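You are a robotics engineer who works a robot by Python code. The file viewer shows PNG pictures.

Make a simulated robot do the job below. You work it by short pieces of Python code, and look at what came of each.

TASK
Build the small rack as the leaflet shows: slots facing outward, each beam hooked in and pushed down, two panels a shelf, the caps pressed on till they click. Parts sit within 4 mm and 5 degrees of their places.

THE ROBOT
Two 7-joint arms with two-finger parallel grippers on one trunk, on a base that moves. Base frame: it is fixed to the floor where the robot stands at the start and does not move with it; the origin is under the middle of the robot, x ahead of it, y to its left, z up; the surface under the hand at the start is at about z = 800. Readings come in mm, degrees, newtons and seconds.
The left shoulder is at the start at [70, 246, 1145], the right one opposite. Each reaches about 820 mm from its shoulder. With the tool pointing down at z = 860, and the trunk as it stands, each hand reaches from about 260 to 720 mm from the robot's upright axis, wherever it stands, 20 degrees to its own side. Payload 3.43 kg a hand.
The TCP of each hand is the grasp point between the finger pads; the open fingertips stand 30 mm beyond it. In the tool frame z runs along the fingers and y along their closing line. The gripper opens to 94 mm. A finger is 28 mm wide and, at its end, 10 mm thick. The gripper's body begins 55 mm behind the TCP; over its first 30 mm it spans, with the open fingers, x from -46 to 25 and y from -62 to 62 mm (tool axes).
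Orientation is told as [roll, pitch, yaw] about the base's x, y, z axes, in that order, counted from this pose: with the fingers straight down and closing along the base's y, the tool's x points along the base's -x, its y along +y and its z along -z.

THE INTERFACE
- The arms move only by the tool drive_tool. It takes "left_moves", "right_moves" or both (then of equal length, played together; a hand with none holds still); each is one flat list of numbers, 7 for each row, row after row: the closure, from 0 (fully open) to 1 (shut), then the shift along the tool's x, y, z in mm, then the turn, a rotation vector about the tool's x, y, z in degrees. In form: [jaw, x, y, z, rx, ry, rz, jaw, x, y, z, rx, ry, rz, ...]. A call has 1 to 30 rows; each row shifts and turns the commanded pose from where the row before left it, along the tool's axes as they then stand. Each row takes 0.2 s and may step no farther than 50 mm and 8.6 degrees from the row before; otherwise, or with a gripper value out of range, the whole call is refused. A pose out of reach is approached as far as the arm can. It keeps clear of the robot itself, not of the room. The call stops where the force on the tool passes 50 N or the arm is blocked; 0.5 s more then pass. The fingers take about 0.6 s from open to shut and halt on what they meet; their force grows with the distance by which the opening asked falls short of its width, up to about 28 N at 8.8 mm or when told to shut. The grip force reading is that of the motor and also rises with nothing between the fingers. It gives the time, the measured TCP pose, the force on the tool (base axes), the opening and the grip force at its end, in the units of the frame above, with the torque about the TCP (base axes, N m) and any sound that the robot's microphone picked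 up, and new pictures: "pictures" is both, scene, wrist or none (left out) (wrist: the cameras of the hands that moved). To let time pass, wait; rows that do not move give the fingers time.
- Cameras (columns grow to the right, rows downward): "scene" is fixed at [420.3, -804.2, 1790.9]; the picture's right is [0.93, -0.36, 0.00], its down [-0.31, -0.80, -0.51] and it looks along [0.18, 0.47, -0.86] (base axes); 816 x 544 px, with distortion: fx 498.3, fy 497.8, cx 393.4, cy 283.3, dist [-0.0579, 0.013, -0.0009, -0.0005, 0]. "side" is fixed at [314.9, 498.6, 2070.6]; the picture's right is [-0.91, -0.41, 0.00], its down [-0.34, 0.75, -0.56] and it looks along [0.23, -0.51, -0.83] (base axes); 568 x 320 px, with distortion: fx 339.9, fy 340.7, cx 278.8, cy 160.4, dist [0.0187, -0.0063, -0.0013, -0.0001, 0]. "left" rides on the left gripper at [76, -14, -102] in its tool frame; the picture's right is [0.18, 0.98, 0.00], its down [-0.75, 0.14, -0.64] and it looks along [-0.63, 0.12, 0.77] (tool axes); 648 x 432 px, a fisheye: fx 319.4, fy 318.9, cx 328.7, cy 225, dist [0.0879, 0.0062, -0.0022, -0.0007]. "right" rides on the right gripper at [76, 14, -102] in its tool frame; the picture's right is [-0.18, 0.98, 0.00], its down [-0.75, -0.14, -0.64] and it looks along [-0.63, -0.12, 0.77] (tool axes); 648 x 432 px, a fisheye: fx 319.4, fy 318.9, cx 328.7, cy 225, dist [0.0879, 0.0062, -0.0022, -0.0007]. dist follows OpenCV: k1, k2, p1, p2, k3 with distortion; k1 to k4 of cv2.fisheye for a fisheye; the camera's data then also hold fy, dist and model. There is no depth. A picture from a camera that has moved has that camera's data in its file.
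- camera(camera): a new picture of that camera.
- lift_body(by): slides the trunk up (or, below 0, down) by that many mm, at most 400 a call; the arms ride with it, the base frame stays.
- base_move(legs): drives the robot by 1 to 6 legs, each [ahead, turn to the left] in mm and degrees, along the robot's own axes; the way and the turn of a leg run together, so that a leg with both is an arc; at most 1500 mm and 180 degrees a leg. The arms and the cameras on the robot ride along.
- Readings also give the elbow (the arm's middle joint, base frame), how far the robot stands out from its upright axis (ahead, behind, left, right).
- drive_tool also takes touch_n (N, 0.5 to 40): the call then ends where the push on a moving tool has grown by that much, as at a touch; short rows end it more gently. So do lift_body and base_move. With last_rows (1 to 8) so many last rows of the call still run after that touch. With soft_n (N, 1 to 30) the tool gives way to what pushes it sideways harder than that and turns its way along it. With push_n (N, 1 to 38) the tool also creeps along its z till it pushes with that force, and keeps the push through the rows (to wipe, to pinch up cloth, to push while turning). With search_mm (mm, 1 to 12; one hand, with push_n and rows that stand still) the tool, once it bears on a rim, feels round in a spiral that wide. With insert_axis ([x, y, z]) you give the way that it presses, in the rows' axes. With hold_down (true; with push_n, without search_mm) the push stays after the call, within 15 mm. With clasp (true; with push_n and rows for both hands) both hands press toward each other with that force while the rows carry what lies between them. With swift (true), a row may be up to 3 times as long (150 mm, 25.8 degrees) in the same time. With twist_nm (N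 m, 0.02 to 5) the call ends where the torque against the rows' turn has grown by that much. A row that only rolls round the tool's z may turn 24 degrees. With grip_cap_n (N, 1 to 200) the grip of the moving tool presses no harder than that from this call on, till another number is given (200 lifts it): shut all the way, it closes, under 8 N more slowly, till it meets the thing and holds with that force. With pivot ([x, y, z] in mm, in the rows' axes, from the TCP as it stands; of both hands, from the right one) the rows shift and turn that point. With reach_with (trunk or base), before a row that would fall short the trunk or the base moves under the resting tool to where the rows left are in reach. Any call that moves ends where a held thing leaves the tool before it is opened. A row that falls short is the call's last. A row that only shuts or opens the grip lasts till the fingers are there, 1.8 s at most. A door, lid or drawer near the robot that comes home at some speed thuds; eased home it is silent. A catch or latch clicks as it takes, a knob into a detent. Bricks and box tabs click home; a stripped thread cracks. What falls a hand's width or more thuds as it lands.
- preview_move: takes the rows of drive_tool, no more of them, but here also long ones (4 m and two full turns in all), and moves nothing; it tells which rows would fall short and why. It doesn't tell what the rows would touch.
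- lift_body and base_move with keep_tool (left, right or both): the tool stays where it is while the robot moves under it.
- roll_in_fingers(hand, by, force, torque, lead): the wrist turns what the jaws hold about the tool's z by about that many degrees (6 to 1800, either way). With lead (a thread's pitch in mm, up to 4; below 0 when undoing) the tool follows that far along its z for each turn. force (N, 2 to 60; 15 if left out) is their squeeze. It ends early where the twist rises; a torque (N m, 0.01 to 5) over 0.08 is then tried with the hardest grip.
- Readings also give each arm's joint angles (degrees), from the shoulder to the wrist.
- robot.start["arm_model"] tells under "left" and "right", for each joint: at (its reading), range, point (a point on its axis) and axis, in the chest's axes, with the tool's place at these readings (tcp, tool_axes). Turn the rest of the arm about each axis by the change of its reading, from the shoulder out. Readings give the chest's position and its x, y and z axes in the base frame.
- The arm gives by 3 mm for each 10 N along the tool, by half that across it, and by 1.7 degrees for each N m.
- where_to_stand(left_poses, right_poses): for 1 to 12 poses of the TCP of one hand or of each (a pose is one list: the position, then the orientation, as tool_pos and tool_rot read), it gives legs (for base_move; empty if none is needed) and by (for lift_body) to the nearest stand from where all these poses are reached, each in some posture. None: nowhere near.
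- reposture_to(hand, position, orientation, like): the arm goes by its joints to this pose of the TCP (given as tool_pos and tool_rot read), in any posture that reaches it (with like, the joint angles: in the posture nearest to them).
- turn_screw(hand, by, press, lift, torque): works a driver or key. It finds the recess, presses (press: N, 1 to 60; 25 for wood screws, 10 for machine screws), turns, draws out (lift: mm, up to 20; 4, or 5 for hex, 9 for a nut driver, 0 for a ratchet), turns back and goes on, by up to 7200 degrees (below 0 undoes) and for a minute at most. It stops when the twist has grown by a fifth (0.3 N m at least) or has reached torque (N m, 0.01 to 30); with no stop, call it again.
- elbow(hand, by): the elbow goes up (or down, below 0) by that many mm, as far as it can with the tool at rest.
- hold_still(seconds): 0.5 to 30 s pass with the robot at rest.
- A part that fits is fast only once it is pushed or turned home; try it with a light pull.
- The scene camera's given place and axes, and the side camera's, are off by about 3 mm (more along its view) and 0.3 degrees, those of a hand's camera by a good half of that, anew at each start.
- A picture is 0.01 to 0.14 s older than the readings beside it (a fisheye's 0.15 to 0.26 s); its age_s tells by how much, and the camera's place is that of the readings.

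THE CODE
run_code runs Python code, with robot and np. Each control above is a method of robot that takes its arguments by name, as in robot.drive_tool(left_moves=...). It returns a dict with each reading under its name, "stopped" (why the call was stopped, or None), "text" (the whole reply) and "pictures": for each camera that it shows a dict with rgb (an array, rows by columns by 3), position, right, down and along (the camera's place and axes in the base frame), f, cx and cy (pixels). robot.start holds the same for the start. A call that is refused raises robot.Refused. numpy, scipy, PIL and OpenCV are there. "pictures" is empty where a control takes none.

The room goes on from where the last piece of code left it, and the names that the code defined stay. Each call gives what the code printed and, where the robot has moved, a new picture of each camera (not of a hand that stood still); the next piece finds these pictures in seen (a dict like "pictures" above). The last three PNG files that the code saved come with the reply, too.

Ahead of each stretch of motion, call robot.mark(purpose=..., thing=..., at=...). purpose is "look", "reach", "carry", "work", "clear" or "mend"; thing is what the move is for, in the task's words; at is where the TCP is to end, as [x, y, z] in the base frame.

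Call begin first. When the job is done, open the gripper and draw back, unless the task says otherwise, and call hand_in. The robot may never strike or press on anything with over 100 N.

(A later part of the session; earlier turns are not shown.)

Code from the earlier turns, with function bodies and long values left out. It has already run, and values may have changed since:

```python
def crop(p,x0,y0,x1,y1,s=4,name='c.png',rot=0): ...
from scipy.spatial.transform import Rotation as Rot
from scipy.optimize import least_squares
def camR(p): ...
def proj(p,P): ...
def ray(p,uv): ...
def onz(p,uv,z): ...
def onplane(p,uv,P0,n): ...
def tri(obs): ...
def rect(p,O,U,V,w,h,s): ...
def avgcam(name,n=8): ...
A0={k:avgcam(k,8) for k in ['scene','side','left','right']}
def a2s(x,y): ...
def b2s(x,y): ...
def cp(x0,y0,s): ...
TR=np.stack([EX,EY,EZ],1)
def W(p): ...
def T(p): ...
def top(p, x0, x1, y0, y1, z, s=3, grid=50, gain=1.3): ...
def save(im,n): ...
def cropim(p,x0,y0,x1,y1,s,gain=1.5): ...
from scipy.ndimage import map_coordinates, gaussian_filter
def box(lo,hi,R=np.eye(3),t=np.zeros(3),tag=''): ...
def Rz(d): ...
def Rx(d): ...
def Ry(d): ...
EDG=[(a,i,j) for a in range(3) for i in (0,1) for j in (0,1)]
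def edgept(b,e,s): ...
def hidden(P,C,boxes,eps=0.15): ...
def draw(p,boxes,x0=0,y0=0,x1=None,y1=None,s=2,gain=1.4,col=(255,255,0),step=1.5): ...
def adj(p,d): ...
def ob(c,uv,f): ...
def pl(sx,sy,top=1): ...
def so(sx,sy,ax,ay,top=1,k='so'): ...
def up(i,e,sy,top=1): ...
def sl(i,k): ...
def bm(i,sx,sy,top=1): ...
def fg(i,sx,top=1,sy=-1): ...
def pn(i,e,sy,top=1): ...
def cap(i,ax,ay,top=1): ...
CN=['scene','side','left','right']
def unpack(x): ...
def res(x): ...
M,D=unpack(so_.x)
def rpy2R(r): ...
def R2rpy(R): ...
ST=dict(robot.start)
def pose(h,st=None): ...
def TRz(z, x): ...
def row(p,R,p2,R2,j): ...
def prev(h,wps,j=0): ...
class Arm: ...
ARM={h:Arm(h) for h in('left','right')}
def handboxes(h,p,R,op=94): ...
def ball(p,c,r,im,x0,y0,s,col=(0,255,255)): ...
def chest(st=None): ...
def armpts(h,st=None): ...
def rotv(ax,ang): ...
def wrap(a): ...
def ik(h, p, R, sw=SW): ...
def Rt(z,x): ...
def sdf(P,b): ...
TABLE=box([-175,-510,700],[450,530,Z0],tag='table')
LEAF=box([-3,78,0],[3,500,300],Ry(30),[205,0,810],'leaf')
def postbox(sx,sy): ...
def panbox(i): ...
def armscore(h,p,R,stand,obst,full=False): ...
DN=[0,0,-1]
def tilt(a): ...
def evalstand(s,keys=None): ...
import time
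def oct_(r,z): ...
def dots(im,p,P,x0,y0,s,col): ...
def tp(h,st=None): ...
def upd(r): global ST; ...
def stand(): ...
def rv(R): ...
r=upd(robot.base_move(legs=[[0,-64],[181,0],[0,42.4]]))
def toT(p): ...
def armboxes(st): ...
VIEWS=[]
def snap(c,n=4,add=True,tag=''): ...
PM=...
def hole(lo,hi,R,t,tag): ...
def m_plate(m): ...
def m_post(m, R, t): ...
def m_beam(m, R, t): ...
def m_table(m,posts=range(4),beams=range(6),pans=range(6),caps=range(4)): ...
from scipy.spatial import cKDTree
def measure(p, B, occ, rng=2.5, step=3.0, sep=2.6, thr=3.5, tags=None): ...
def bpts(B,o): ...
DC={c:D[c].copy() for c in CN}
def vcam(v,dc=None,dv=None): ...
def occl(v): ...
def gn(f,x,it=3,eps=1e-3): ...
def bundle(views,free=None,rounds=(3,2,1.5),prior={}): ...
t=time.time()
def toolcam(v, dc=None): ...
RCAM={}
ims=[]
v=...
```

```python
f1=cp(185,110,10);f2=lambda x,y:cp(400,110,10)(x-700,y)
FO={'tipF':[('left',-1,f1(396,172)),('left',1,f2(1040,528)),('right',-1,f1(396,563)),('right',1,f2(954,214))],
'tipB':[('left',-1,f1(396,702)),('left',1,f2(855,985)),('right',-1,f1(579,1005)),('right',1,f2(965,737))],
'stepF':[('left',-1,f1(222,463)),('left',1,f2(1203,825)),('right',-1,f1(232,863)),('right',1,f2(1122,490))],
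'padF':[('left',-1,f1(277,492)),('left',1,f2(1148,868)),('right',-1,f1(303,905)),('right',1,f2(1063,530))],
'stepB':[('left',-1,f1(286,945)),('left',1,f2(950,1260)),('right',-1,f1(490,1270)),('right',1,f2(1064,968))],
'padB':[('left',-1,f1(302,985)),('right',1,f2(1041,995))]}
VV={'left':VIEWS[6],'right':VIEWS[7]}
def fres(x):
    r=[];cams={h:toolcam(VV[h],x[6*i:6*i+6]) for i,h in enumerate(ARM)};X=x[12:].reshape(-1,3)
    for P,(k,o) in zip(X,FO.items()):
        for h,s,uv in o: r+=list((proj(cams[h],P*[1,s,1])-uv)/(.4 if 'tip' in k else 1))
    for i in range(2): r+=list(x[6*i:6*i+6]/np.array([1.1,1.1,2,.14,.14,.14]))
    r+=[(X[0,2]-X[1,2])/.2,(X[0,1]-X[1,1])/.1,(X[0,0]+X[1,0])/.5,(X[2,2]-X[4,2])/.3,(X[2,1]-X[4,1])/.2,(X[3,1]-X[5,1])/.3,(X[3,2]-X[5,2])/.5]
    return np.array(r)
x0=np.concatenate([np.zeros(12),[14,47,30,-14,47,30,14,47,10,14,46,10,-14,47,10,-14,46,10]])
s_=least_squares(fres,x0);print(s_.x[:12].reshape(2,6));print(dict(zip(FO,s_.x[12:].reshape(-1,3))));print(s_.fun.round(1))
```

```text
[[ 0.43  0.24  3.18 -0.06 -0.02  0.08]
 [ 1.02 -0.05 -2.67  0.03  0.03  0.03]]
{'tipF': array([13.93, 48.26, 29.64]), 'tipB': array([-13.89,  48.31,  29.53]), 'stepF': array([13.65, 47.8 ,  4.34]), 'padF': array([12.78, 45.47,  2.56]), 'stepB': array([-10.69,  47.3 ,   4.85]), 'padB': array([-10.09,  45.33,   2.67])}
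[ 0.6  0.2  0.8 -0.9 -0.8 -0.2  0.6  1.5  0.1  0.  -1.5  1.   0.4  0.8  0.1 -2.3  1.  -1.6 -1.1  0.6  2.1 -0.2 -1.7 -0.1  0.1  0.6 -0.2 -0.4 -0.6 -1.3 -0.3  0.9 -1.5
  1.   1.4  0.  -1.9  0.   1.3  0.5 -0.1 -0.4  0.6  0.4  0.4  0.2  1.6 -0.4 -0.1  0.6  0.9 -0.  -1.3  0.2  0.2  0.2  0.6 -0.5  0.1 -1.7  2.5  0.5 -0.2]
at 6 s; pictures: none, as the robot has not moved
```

```python
def plan(start,wps,v=200,w=38,tau=.6):
    # wps: (p,R) or (p,R,v); smooth rows, 0.2 s apart, in the table frame
    dt=.02;P=[np.array(start[0],float)];Q=[Rot.from_matrix(start[1]).as_quat()];p0,Ra=start
    for wp in wps:
        p1,Rb=np.array(wp[0],float),wp[1];vv=wp[2] if len(wp)>2 else v
        d=rv(Ra.T@Rb);n=max(1,int(np.ceil(max(np.linalg.norm(p1-p0)/vv,np.linalg.norm(d)/w)/dt)))
        for s in np.arange(1,n+1)/n:
            P.append(p0+s*(p1-p0));q=Rot.from_matrix(Ra@Rot.from_rotvec(s*d,degrees=True).as_matrix()).as_quat();Q.append(q if q@Q[-1]>0 else -q)
        p0,Ra=p1,Rb
    X=np.concatenate([P,Q],1);k=max(1,int(tau/dt));X=np.concatenate([np.tile(X[0],(k-1,1)),X,np.tile(X[-1],(k-1,1))])
    X=np.stack([np.convolve(X[:,i],np.ones(k)/k,'valid') for i in range(7)],1)
    n=max(1,int(np.ceil((len(X)-1)*dt/.2)));ts=np.arange(1,n+1)/n*(len(X)-1)
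    X=np.stack([np.interp(ts,np.arange(len(X)),X[:,i]) for i in range(7)],1)
    return [(x[:3],Rot.from_quat(x[3:]).as_matrix()) for x in X]
def surf(B,step=5):
    out=[]
    for b in B:
        g=[np.linspace(b['lo'][i],b['hi'][i],max(2,int((b['hi'][i]-b['lo'][i])/step)+1)) for i in range(3)]
        G=np.stack(np.meshgrid(*g,indexing='ij'),-1);m=np.ones(G.shape[:3],bool);m[1:-1,1:-1,1:-1]=False
        out.append(G[m]@b['R'].T+b['t'])
    return np.concatenate(out)
def handpts(h,op):
    B=handboxes(h,np.zeros(3),np.eye(3),op);s=-1 if h=='left' else 1
    B=[b for b in B if b['tag']!='flange']
    a=np.radians(np.arange(0,360,12));cyl=np.array([[38*np.cos(t),38*np.sin(t),z] for t in a for z in range(-160,-109,7)])
    u=np.random.RandomState(0).randn(400,3);sph=47*u/np.linalg.norm(u,axis=1)[:,None]+[0,0,-190]
    st=surf([box([-7,-7,0],[7,7,62],Rt([55,14*s,20],[0,1,0]),[32,0,-135])])
    return np.concatenate([surf(B),cyl,sph,st])
def xf(B,p,R): return [dict(b,R=R@b['R'],t=R@b['t']+p) for b in B]
def clear(pts,path,world,name=''):
    best={}
    for i,(p,R) in enumerate(path):
        P=pts@R.T+p
        for b in world:
            if b.get('ghost') or sdf(p,b)>330: continue
            d=sdf(P,b);j=d.argmin()
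            if d[j]<best.get(b['tag'],(25,))[0]: best[b['tag']]=(round(float(d[j]),1),i,pts[j].round(0).tolist())
    print('clear',name,len(path),best)
def jw(op): return float(np.clip(1-op/94,0,1))
def meas(h):
    return tp(h)
CMD={h:meas(h) for h in ARM};JAW={'left':0.,'right':0.};LOG=[]
def rows_(start,path,jaw):
    p,R=start;out=[]
    for i,(p2,R2) in enumerate(path): out+=row(p,R,p2,R2,jaw[i] if hasattr(jaw,'__len__') else jaw);p,R=p2,R2
    return [float(x) for x in out]
def pv(h,wps,h2=None,wps2=None):
    kw={h+'_moves':rows_(CMD[h],wps,JAW[h])}
    if h2: kw[h2+'_moves']=rows_(CMD[h2],wps2,JAW[h2])
    print('preview',h,robot.preview_move(**kw)['text'])
KNOWN={'stopped','text','pictures','t','trunk travel left (down, up)','robot x, y, heading','stands out','chest position','chest axes'}
def say(h,r):
    p,R=tp(h);c=CMD[h]
    print('%s t=%.1f p=%s err=%s rot=%s F=%s M=%s op=%.1f g=%.1f q=%s el=%s'%(h[0].upper(),r['t'],p.round(1),(p-c[0]).round(1),rv(R@c[1].T).round(2),(TR.T@r[h+'_wrist_force']).round(1),(TR.T@r[h+'_moment']).round(2),r[h+'_opening'],r[h+'_grasp_force'],np.round(r[h+'_joint angles']).astype(int),T(r[h+'_elbow']).round(0)))
def extra(r):
    ks=[h+'_'+k for h in ARM for k in('tool_pos','tool_rot','wrist_force','moment','opening','grasp_force','joint angles','elbow')]
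    for l in r['text'].split('\n'):
        k=l.split(':')[0]
        if k not in KNOWN and k not in ks: print('   >>',l)
    if r['stopped']: print('   STOPPED',r['stopped'])
def run(paths,jaws={},**kw):
    n=max(len(p) for p in paths.values());P={};J={}
    for h,p in paths.items():
        P[h]=list(p)+[p[-1]]*(n-len(p));j=jaws.get(h,JAW[h]);j=list(j) if hasattr(j,'__len__') else [j];J[h]=j+[j[-1]]*(n-len(j))
    for a in range(0,n,30):
        r=upd(robot.drive_tool(**{h+'_moves':rows_(CMD[h],P[h][a:a+30],J[h][a:a+30]) for h in P},**kw))
        for h in P: CMD[h]=P[h][min(n,a+30)-1];JAW[h]=J[h][min(n,a+30)-1]
        if r['stopped']: break
    for h in P:
        say(h,r);LOG.append((h,CMD[h],tp(h),r['stopped']))
        if r['stopped'] or 'push_n' in kw: CMD[h]=meas(h)
    extra(r);return r
def go(h,wps,jaw=None,v=200,w=38,tau=.6,**kw):
    return run({h:plan(CMD[h],wps,v,w,tau)},{} if jaw is None else {h:jaw},**kw)
def mark(purpose,thing,p): robot.mark(purpose=purpose,thing=thing,at=[float(x) for x in W(p)])
def armcheck(h,path,obst,st=None,sws=range(0,181,20)):
    for p,R in path:
        r=armscore(h,np.array(p,float),R,st or stand(),obst,True)
        if not isinstance(r,tuple): print(np.round(p),'none',r);continue
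        s,sw,q,cl=r;i=s.argmax();good=sw[s>0]
        print(np.round(p),'best',int(s[i]),'sw',sw[i].round(),q[i].round().astype(int),'ok sw',(good.min().round(),good.max().round()) if len(good) else None)
RD=Rt(DN,[-1,0,0]);RLp=Rt([0,-1,0],DN);RRp=Rt([0,1,0],DN)
wps=[(np.array([-3,-186,900.]),RD),(np.array([-3,-186,842.5]),RD),(np.array([-3,-186,920.]),RD),(np.array([140,120.5,1060.]),RLp),(np.array([140,120.5,970.]),RLp),(np.array([140,170,970.]),RLp),(np.array([20,170,1000.]),RLp),(np.array([-3,-244,900.]),RD),(np.array([-3,-244,842.5]),RD),(np.array([-3,-244,920.]),RD),(np.array([-140,120.5,1060.]),RLp),(np.array([-140,120.5,970.]),RLp)]
pv('left',wps);armcheck('left',wps,[TABLE,LEAF])
```

```text
preview left every row is in reach
[  -3. -186.  900.] best 27 sw 84.0 [  81    4   91   77   47  107 -138] ok sw (np.float64(18.0), np.float64(168.0))
[  -3. -186.  842.] best 26 sw 78.0 [  73    3   92   74   40  105 -139] ok sw (np.float64(6.0), np.float64(162.0))
[  -3. -186.  920.] best 27 sw 90.0 [  87    4   88   77   55  105 -136] ok sw (np.float64(30.0), np.float64(168.0))
[ 140.  120. 1060.] best 48 sw 90.0 [ 78  52  95  62  25 -92 -70] ok sw (np.float64(54.0), np.float64(174.0))
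[140. 120. 970.] best 38 sw 84.0 [ 63  46 107  52  19 -97 -74] ok sw (np.float64(-30.0), np.float64(174.0))
[140. 170. 970.] best 29 sw 78.0 [ 61  45 116  44 127 110  43] ok sw (np.float64(54.0), np.float64(174.0))
[  20.  170. 1000.] best 54 sw 102.0 [ 78  76  81  89  29 -87 -86] ok sw (np.float64(84.0), np.float64(174.0))
[  -3. -244.  900.] best 14 sw 84.0 [  82   -8   91   62   48  107 -140] ok sw (np.float64(24.0), np.float64(150.0))
[  -3. -244.  842.] best 13 sw 78.0 [  74  -10   92   58   42  103 -140] ok sw (np.float64(18.0), np.float64(144.0))
[  -3. -244.  920.] best 14 sw 84.0 [  84   -8   92   62   48  109 -141] ok sw (np.float64(24.0), np.float64(150.0))
[-140.  120. 1060.] best 12 sw 174.0 [ 155   23  -29  132   95 -114 -126] ok sw (np.float64(-6.0), np.float64(174.0))
[-140.  120.  970.] best 19 sw 144.0 [ 150   58  -21  124   59  -83 -133] ok sw (np.float64(0.0), np.float64(174.0))
at 6 s; pictures: scene, side
```

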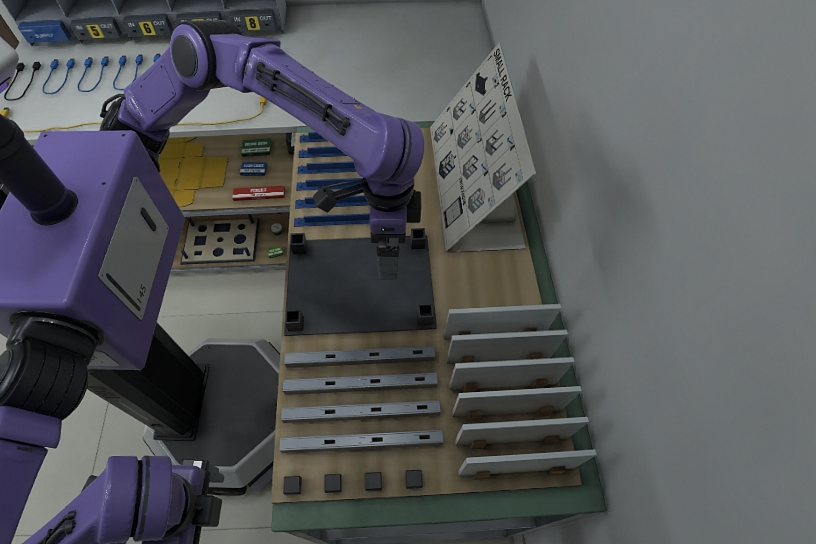

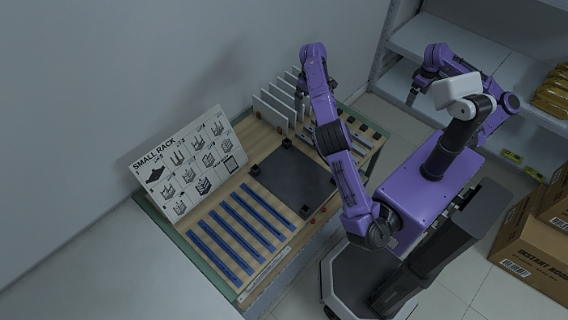

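```python
g=np.array([-3,-186.1,880.])
path=plan(CMD['left'],[(g+[0,0,50],RD),(g,RD,120)])
clear(handpts('left',46),path,m_table(PM)+[TABLE])
mark('reach','upright',g-[0,0,37.5])
r=run({'left':path},{'left':jw(46)})
print(stand())
v=snap('left',4,tag='pre0');bundle(VIEWS,rounds=(3,1.5))
save(draw(vcam(v),m_table(PM),s=2.2),'a.png')
```

```text
clear  12 {'post': (20.0, 11, [14.0, 23.0, 30.0])}
L t=9.6 p=[  -3.6 -186.   879.1] err=[-0.6  0.1 -0.9] rot=[ 0.2 -0.  -0.1] F=[-0.1  1.   0.7] M=[-0.   -0.02 -0.02] op=45.7 g=0.1 q=[119 -15  40  76 -20 -61  77] el=[-155.   47. 1256.]
   >> left joints allow a turn about the tool's z of: [280.0, -40.0]
(np.float64(-483.79624241889513), np.float64(-82.53721607537256), np.float64(-3.7333884377633484), np.float64(1143.1))
n 9539 med 0.05962410929607929
n 10500 med 0.057881716408799175
z0=810.8(1.1) cx=-1.9(0.8) cy=-0.6(0.7) yaw=-0.17 pl=329.9(0.5) pw=249.7(0.3) pt=4.0(0.2) sx=140.1(0.2) sy=100.4(0.1) so=31.6(0.1) si=24.5(0.2) sh=44.7(0.3) ux=-159.3(0.7) uy=-186.1(0.6) up=58.1(0.1) ul=310.0(0.4) uw=24.0(0.1) ud=23.0(0.1) s1=95.3(0.2) sp=90.0(0.1) sl=19.4(0.1) sw=7.5(0.1) uyaw=-0.08 bx=-9.5(0.8) by=181.2(0.8) bp=58.0(0.1) bl=304.5(0.4) bw=26.5(0.1) bt=0.7(0.1) fl=250.1(0.4) fh=24.5(3.0) fy=-0.8(0.7) ft=1.0(1.3) byaw=-0.14 hx=140.0(3.0) hy=1.0(3.0) hw=4.0(3.0) qx=176.2(0.9) qy=-146.1(0.6) qp=56.0(0.1) ql=220.3(0.3) qh=123.9(0.2) qt=9.8(0.1) qyaw=-0.10 cpx=-134.8(0.7) cpy=-433.0(0.7) cpp=75.0(0.1) cw=29.9(0.1) ch=15.5(0.1)
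{'scene': array([ 1.33, -2.17, -2.56, -0.02,  0.09,  0.25]), 'side': array([ 0.53,  1.17, -1.29,  0.13,  0.38, -0.2 ]), 'left': array([ 0.81, -0.76,  2.49,  0.13,  0.05,  0.04]), 'right': array([ 1.83, -0.24, -3.52,  0.03, -0.15, -0.02])}
[array([ 0.37, -0.48, -0.68,  0.01,  0.06,  0.09]), array([-0.65, -0.26, -1.11,  0.07, -0.01,  0.09]), array([ 0.07,  0.51,  0.45,  0.04, -0.1 , -0.08]), array([ 1.03,  0.21,  0.93, -0.06, -0.04, -0.1 ]), array([-0.27, -0.19,  0.36, -0.  ,  0.06, -0.  ])]
at 10 s; pictures: scene, left, side, a.png
```

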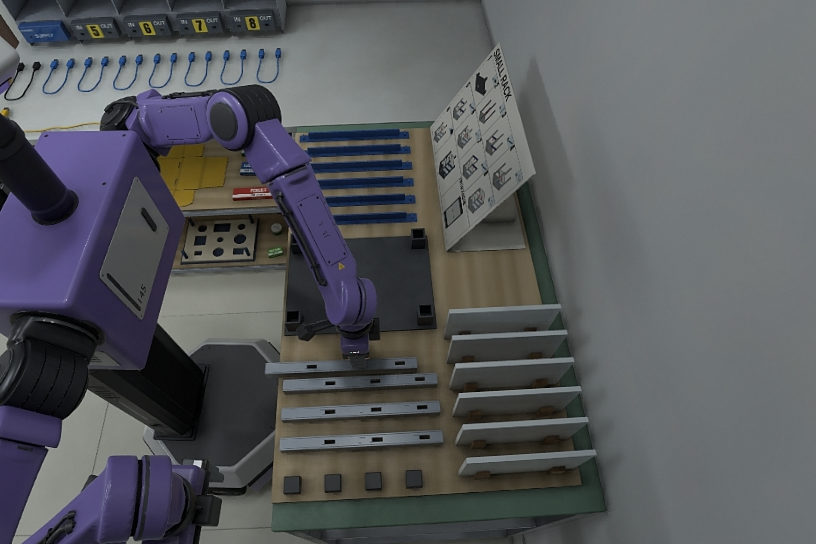

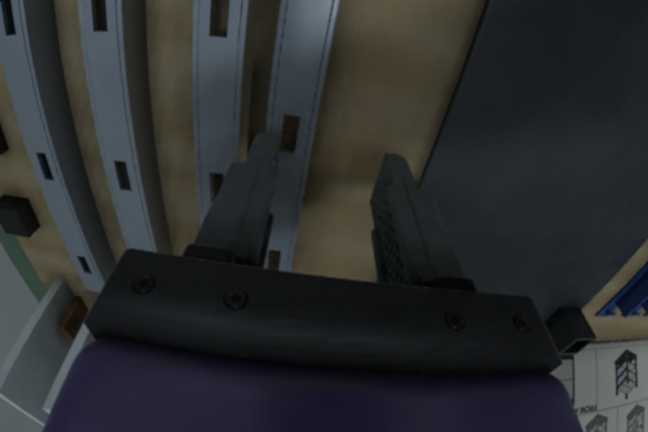

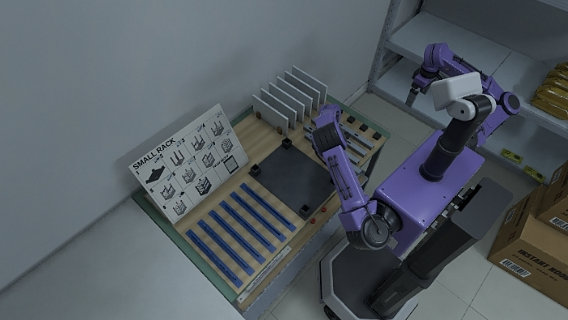

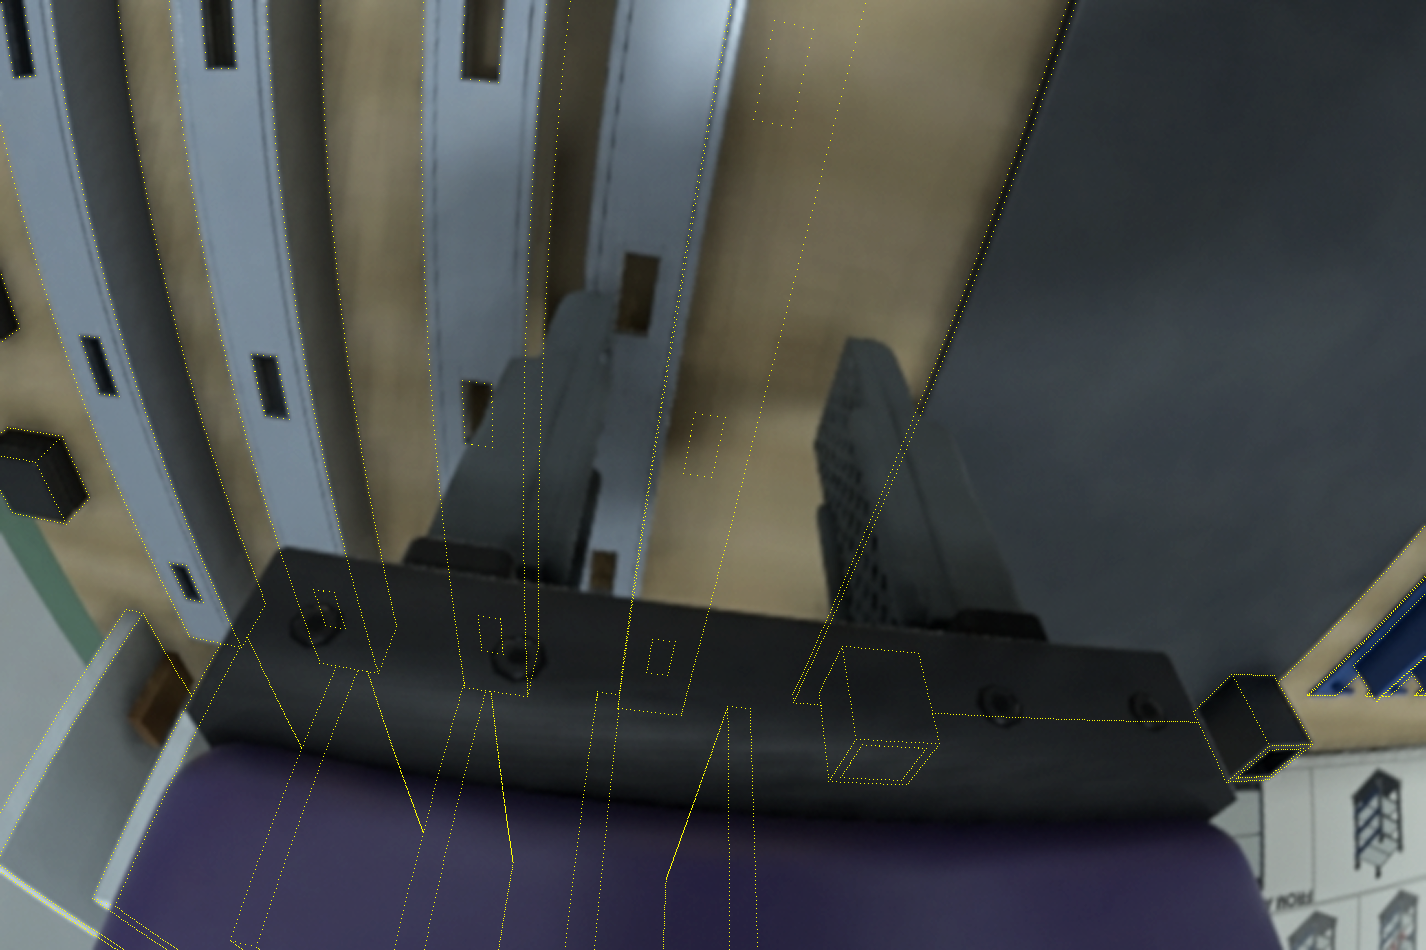

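```python
def fitpose(views,bf,x0,sig,others=[],rounds=(6,3,2,1.5),tags=None,verbose=True,sep=2.6,thr=3.5):
    # bf(x) -> boxes that move; others: fixed boxes that may hide them
    x0=np.array(x0,float);x=x0.copy();sig=np.array(sig,float);cams=[vcam(v) for v in views];occ=[occl(v) for v in views]
    oth=[dict(b,skip=True) for b in others]
    for rng in rounds:
        obs=[measure(c,bf(x)+oth,o,rng,tags=tags,sep=sep,thr=thr,step=2) for c,o in zip(cams,occ)]
        def f(x):
            B=bf(x);r=np.concatenate([((proj(c,bpts(B,o))-o['uv'])*o['nr']).sum(1)*o['w']/(.35 if rng<3 else 1) for c,o in zip(cams,obs) if o is not None])
            return np.concatenate([r,(x-x0)/sig]),len(r)
        x,sg=gn(f,x,2)
    r,n=f(x)
    if verbose: print('fit',x,'+-',sg,'n',[0 if o is None else len(o['w']) for o in obs],'med %.2f'%(np.median(np.abs(r[:n]))*.35))
    return x
vL=VIEWS[-1];vL['model']=lambda m:m_table(m,posts=(1,2,3));vL['occ']=[box([-200,-228,810],[125,-195,835])]
bundle(VIEWS,rounds=(2,1.5))
vL2=dict(vL,occ=[]);vS=snap('scene',6,False);vD=snap('side',6,False)
print(onz(vcam(vS),[[266,366],[416,360]],834),onz(vcam(vL2),[290,133.5],834))
bf=lambda x:m_post(PM,Rz(x[2]),[x[0],x[1],PM['z0']+PM['ud']+x[3]])
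x=fitpose([vL2,vS],bf,[-197,-210,0,0],[20,20,5,.5],m_table(PM,posts=(1,2,3)))
U0=x
save(draw(vcam(vL2),bf(x)+m_table(PM,posts=(1,2,3)),150,0,450,300,4),'a.png');save(draw(vcam(vS),bf(x)+m_table(PM,posts=(1,2,3)),255,300,455,500,6),'b.png')
save(draw(vcam(vS),m_table(PM,posts=(1,2,3)),255,110,615,510,3),'c.png')
```

```text
n 10835 med 0.059271388390771874
n 11884 med 0.06115911003433569
z0=811.1(1.1) cx=-2.1(0.8) cy=-0.9(0.7) yaw=-0.15 pl=329.6(0.5) pw=249.2(0.3) pt=4.4(0.2) sx=140.1(0.2) sy=100.3(0.1) so=31.6(0.1) si=24.5(0.2) sh=44.9(0.4) ux=-159.4(0.7) uy=-186.1(0.6) up=58.0(0.1) ul=310.0(0.4) uw=24.0(0.1) ud=23.0(0.1) s1=95.2(0.2) sp=90.0(0.1) sl=19.4(0.1) sw=7.5(0.1) uyaw=-0.08 bx=-9.8(0.8) by=181.0(0.8) bp=58.0(0.1) bl=304.4(0.4) bw=26.5(0.1) bt=0.8(0.1) fl=250.1(0.3) fh=23.8(0.1) fy=-1.0(0.1) ft=0.2(0.1) byaw=-0.17 hx=140.0(3.0) hy=1.0(3.0) hw=4.0(3.0) qx=176.1(0.9) qy=-146.1(0.6) qp=56.0(0.1) ql=220.2(0.3) qh=123.9(0.2) qt=9.8(0.1) qyaw=-0.11 cpx=-134.9(0.7) cpy=-433.0(0.7) cpp=74.9(0.1) cw=29.9(0.1) ch=15.5(0.1)
{'scene': array([ 1.23, -2.26, -2.64, -0.02,  0.09,  0.25]), 'side': array([ 0.73,  1.5 , -0.42,  0.14,  0.38, -0.21]), 'left': array([ 0.9 , -0.77,  2.24,  0.12,  0.05,  0.03]), 'right': array([ 1.83, -0.2 , -3.76,  0.03, -0.14, -0.01])}
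[array([ 0.5 , -0.57, -0.61,  0.  ,  0.05,  0.08]), array([-0.62, -0.2 , -1.11,  0.08, -0.01,  0.09]), array([ 0.01,  0.49,  0.46,  0.03, -0.1 , -0.07]), array([ 1.  ,  0.16,  0.91, -0.07, -0.04, -0.09]), array([-0.33, -0.08,  0.26,  0.  ,  0.07,  0.01])]
[[-195.72 -201.54  834.  ]
 [ 111.5  -204.3   834.  ]] [ -12.98 -207.06  834.  ]
fit [-197.97 -205.99   -0.46   -0.32] +- [0.11 0.2  0.07 0.24] n [158, 148] med 0.05
at 10 s; pictures: a.png, b.png, c.png
```

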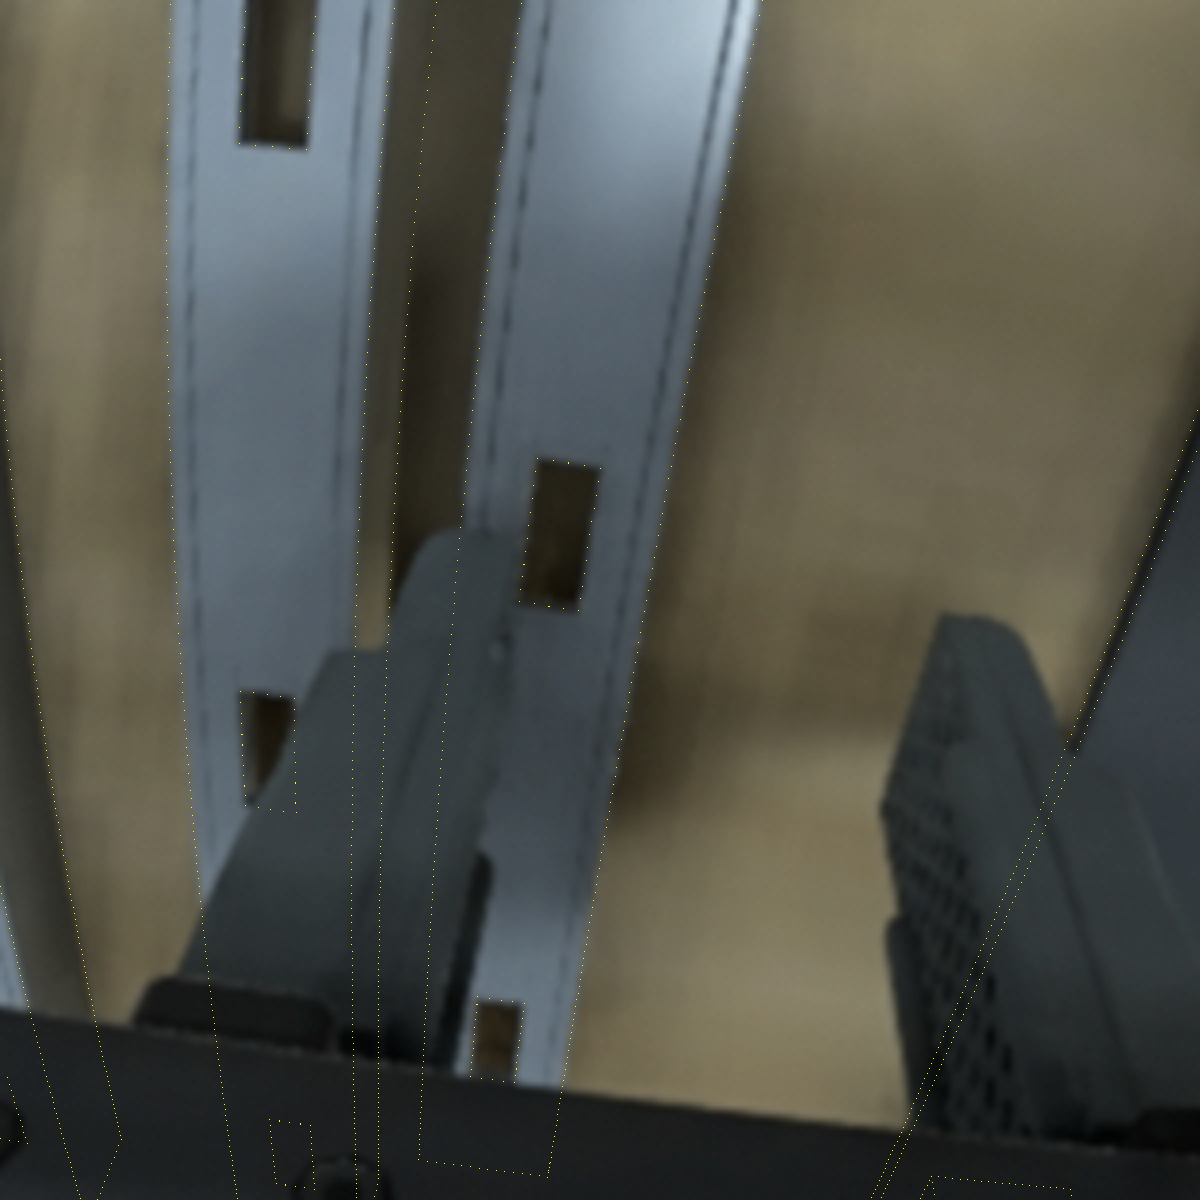

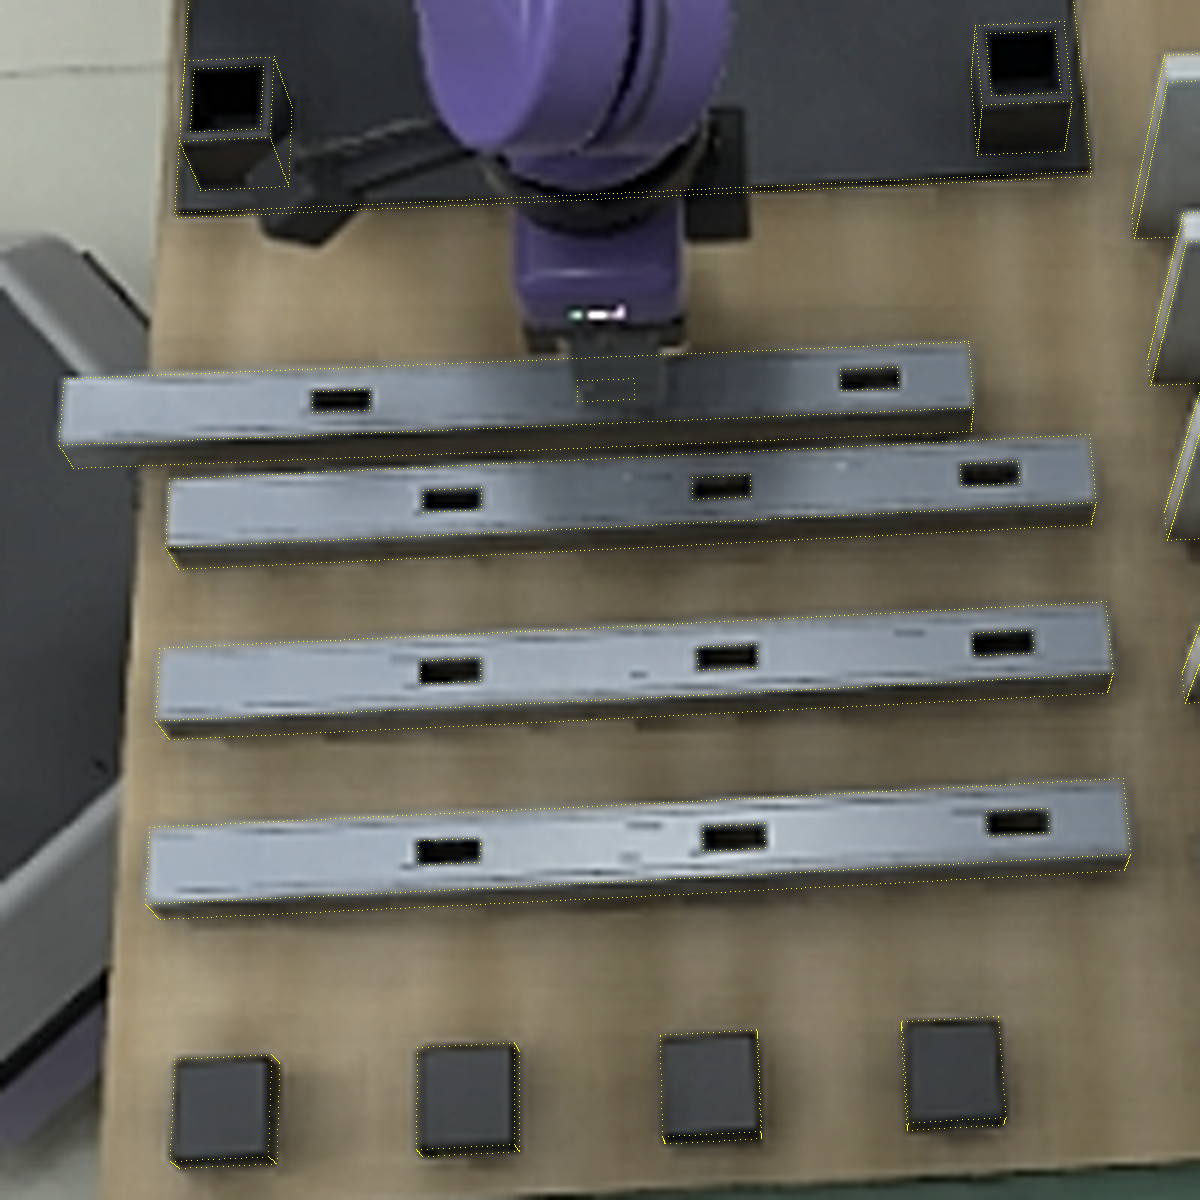

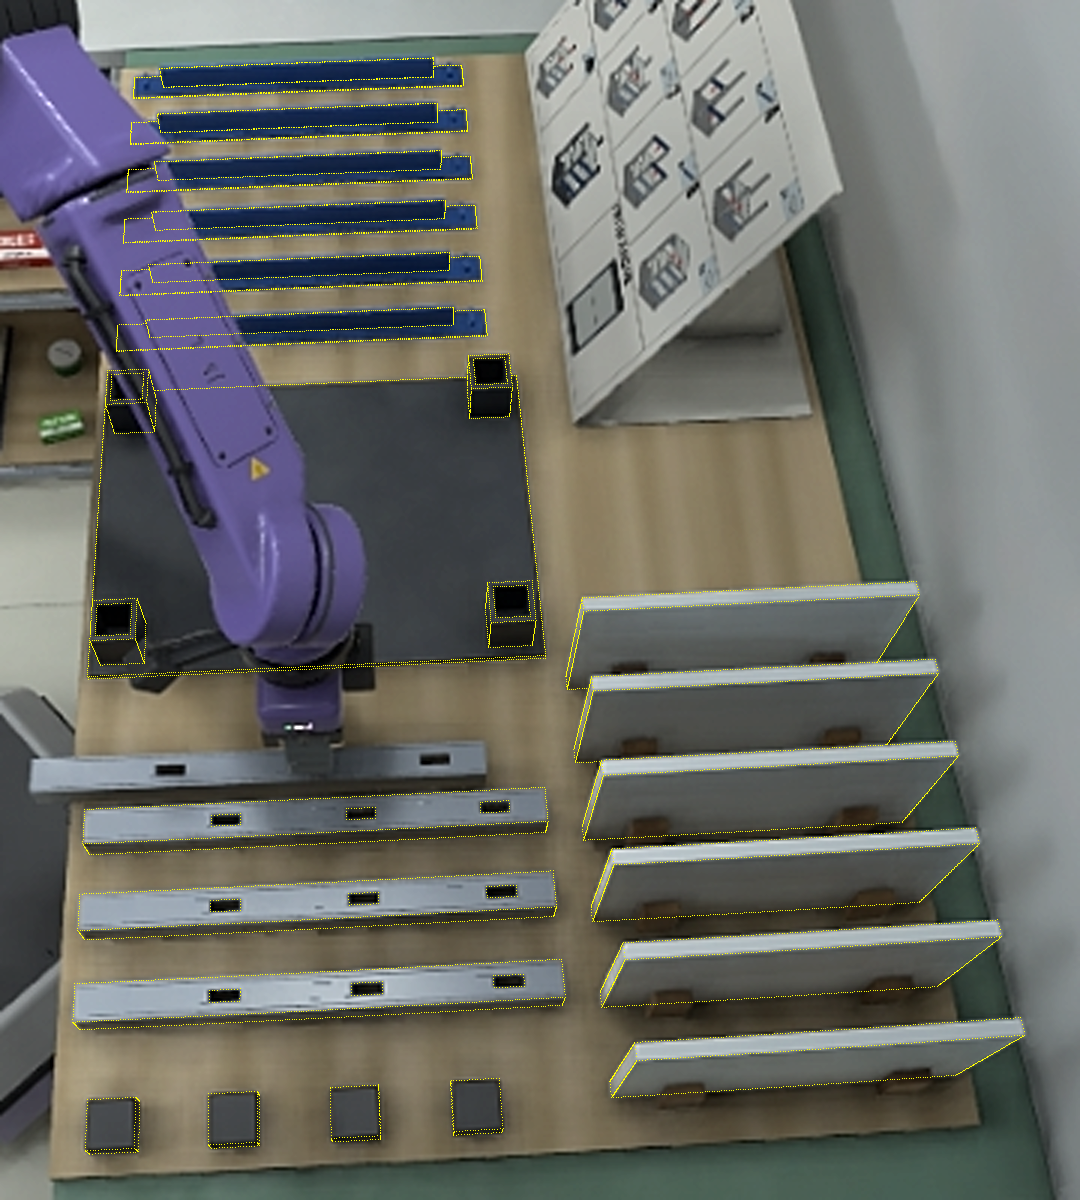

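```python
for h,uv in[('right',f2(1335,470)),('right',f2(1390,480)),('right',f2(1270,380)),('right',f2(1160,215))]:
    print(onplane(toolcam(VV[h]),uv,[14,0,0],[1,0,0]))
RG=Rz(U0[2])@RD
g=np.array([U0[0],U0[1],0])+Rz(U0[2])@[155,1.2,0];g[2]=870
mark('reach','upright',[g[0],g[1],844.5])
r=go('left',[(g,RG)],jaw=jw(28.4),v=100,tau=.4)
v=snap('left',4,False)
oth=m_table(PM,posts=(2,3))
xa=fitpose([v],lambda x:m_post(PM,Rz(x[2]),[x[0],x[1],PM['z0']+PM['ud']+x[3]]),U0,[20,20,5,.5],m_table(PM,posts=(1,2,3)))
tips=[b for b in handboxes('left',*CMD['left'],ST['left_opening']+2.6) if b['tag']=='tip']
save(draw(vcam(v),bf(xa)+m_table(PM,posts=(1,2,3))+tips,180,0,450,300,4,2),'a.png')
```

```text
[14.   57.7   3.43]
[14.   59.53  2.14]
[14.   57.66 11.33]
[14.   58.07 28.08]
L t=11.0 p=[ -42.4 -205.   869.9] err=[ 0.6  1.  -0.1] rot=[ 0.1  -0.3  -0.14] F=[-0.2  0.3  0.1] M=[ 0.01  0.   -0.01] op=28.7 g=0.0 q=[117 -15  45  80 -29 -60  87] el=[-149.   44. 1252.]
   >> left joints allow a turn about the tool's z of: [290.0, -30.0]
fit [-199.62 -205.51   -0.57    1.04] +- [0.06 0.11 0.05 0.14] n [250] med 0.13
at 11 s; pictures: scene, left, side, a.png
```

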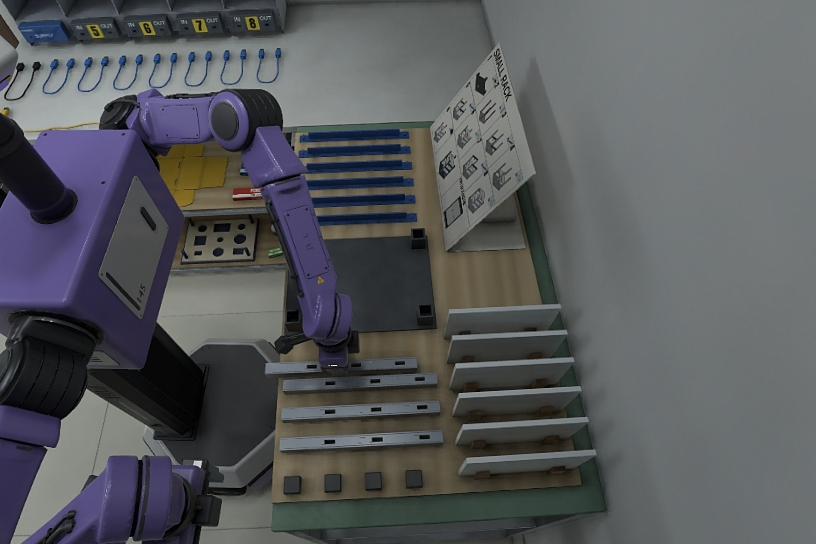

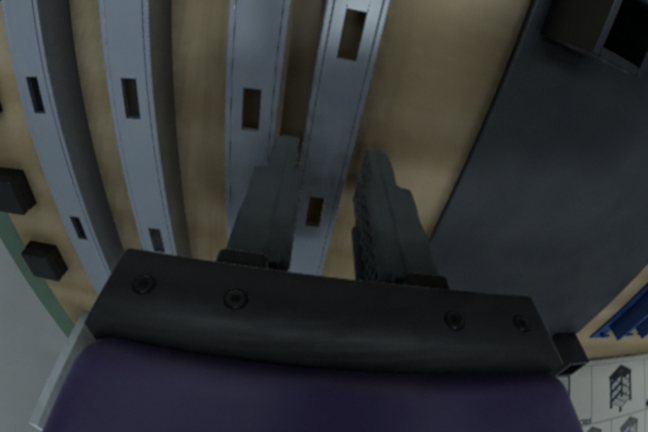

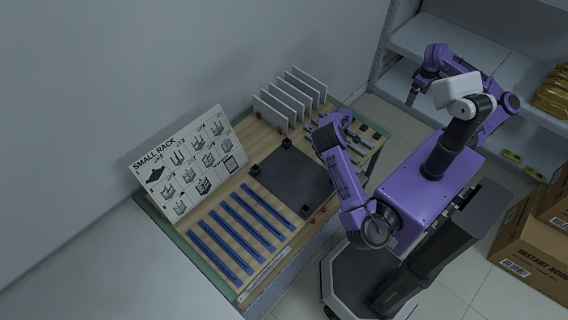

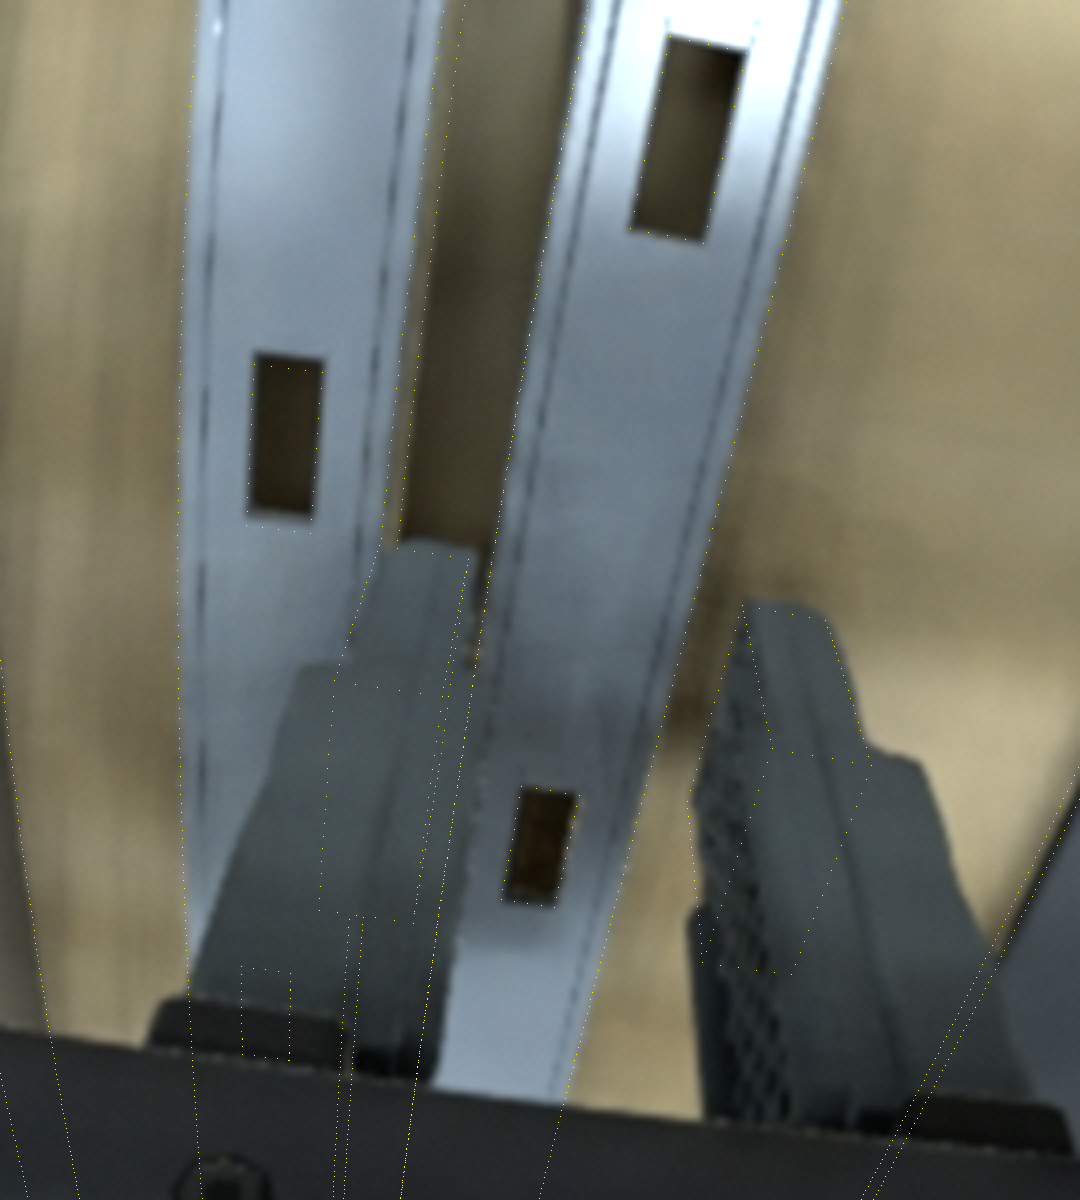

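```python
g=CMD['left'][0]+[-.5,-.6,0]
r=go('left',[(g-[0,0,2],RG,25),(np.array([g[0],g[1],844.5]),RG,25)],tau=.1,touch_n=5)
if not r['stopped']:
    r=run({'left':[CMD['left']]},{'left':1.})
    print(r['text'])
```

```text
L t=12.3 p=[ -41.1 -207.2  862.6] err=[ 2.4 -0.6 18.1] rot=[ 0.1  -0.2  -0.14] F=[-0.7  0.4  0.2] M=[-0.02  0.02  0.01] op=28.7 g=0.0 q=[116 -16  45  80 -29 -59  86] el=[-152.   44. 1248.]
   >> left joints allow a turn about the tool's z of: [290.0, -30.0]
   >> stopped in row 4 (left hand): the force on the tool changed by as much as was asked; the commanded pose now lies on the row's line, as far along as the tool got
   STOPPED stopped in row 4 (left hand): the force on the tool changed by as much as was asked; the commanded pose now lies on the row's line, as far along as the tool got
at 12 s; pictures: scene, left, side
```

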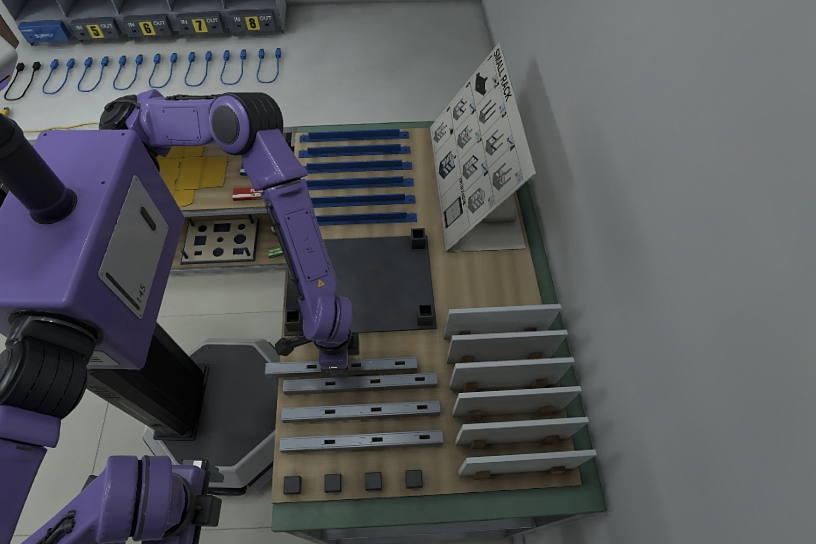

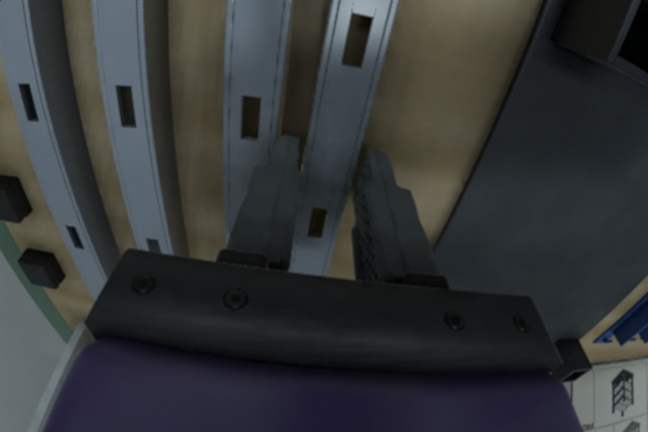

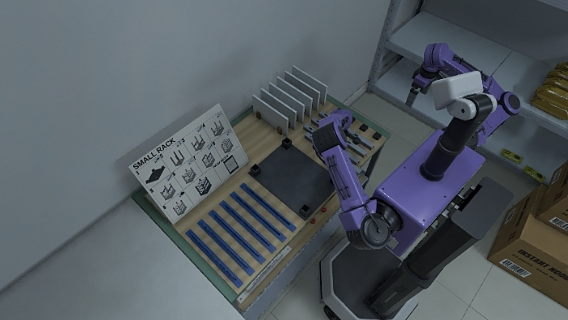

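```python
def toolview(v):
    q=dict(v);s=-1 if v['c']=='left' else 1;p=dict(v['p']);p['position']=np.array([76,14.*s,-102]);p['right'],p['down'],p['along']=RCAM[v['c']].T
    q['p']=p;q['dv']=np.zeros(6);q['tool']=True;return q
def occl(v):
    if v.get('tool'):
        B=handboxes(v['c'],np.zeros(3),np.eye(3),v['st'][v['c']+'_opening']+1)
        B+=[box([-16,k*(v['st'][v['c']+'_opening']/2+8)-11,-55],[16,k*(v['st'][v['c']+'_opening']/2+8)+11,3]) for k in(-1,1)]
    else: B=armboxes(v['st'])+[LEAF]
    return [b for b in B if sdf(v['p']['position'],b)>3]+v.get('occ',[])
def E6(x): return Rot.from_rotvec(x[3:6],degrees=True).as_matrix()
RPT=np.diag([-1.,1,-1])   # post axes in the tool frame
def postin(x,xg=155): return m_post(PM,E6(x)@RPT,x[:3]+E6(x)@np.array([xg,0,0]))
v=snap('left',6,False);tv=toolview(v)
xa=fitpose([tv],postin,[0,0,29,0,0,0],[5,5,3,.3,.3,1])
xb=fitpose([tv],lambda x:postin(x,118),[0,-37,29,0,0,0],[5,5,3,.3,.3,1],postin(xa))
tips=[b for b in handboxes('left',np.zeros(3),np.eye(3),ST['left_opening']+2.6) if b['tag']=='tip']
save(draw(vcam(tv),postin(xa)+postin(xb,118)+tips,230,100,420,240,7,2.2,step=.7),'a.png')
```

```text
fit [ 0.71  0.44 28.1   0.07  0.23 -0.06] +- [0.06 0.05 0.19 0.3  0.21 0.05] n [158] med 0.17
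fit [ -1.77 -36.83  30.98  -0.01  -0.08  -0.74] +- [0.17 0.12 0.5  0.2  0.29 0.13] n [163] med 0.06
at 12 s; pictures: a.png
```

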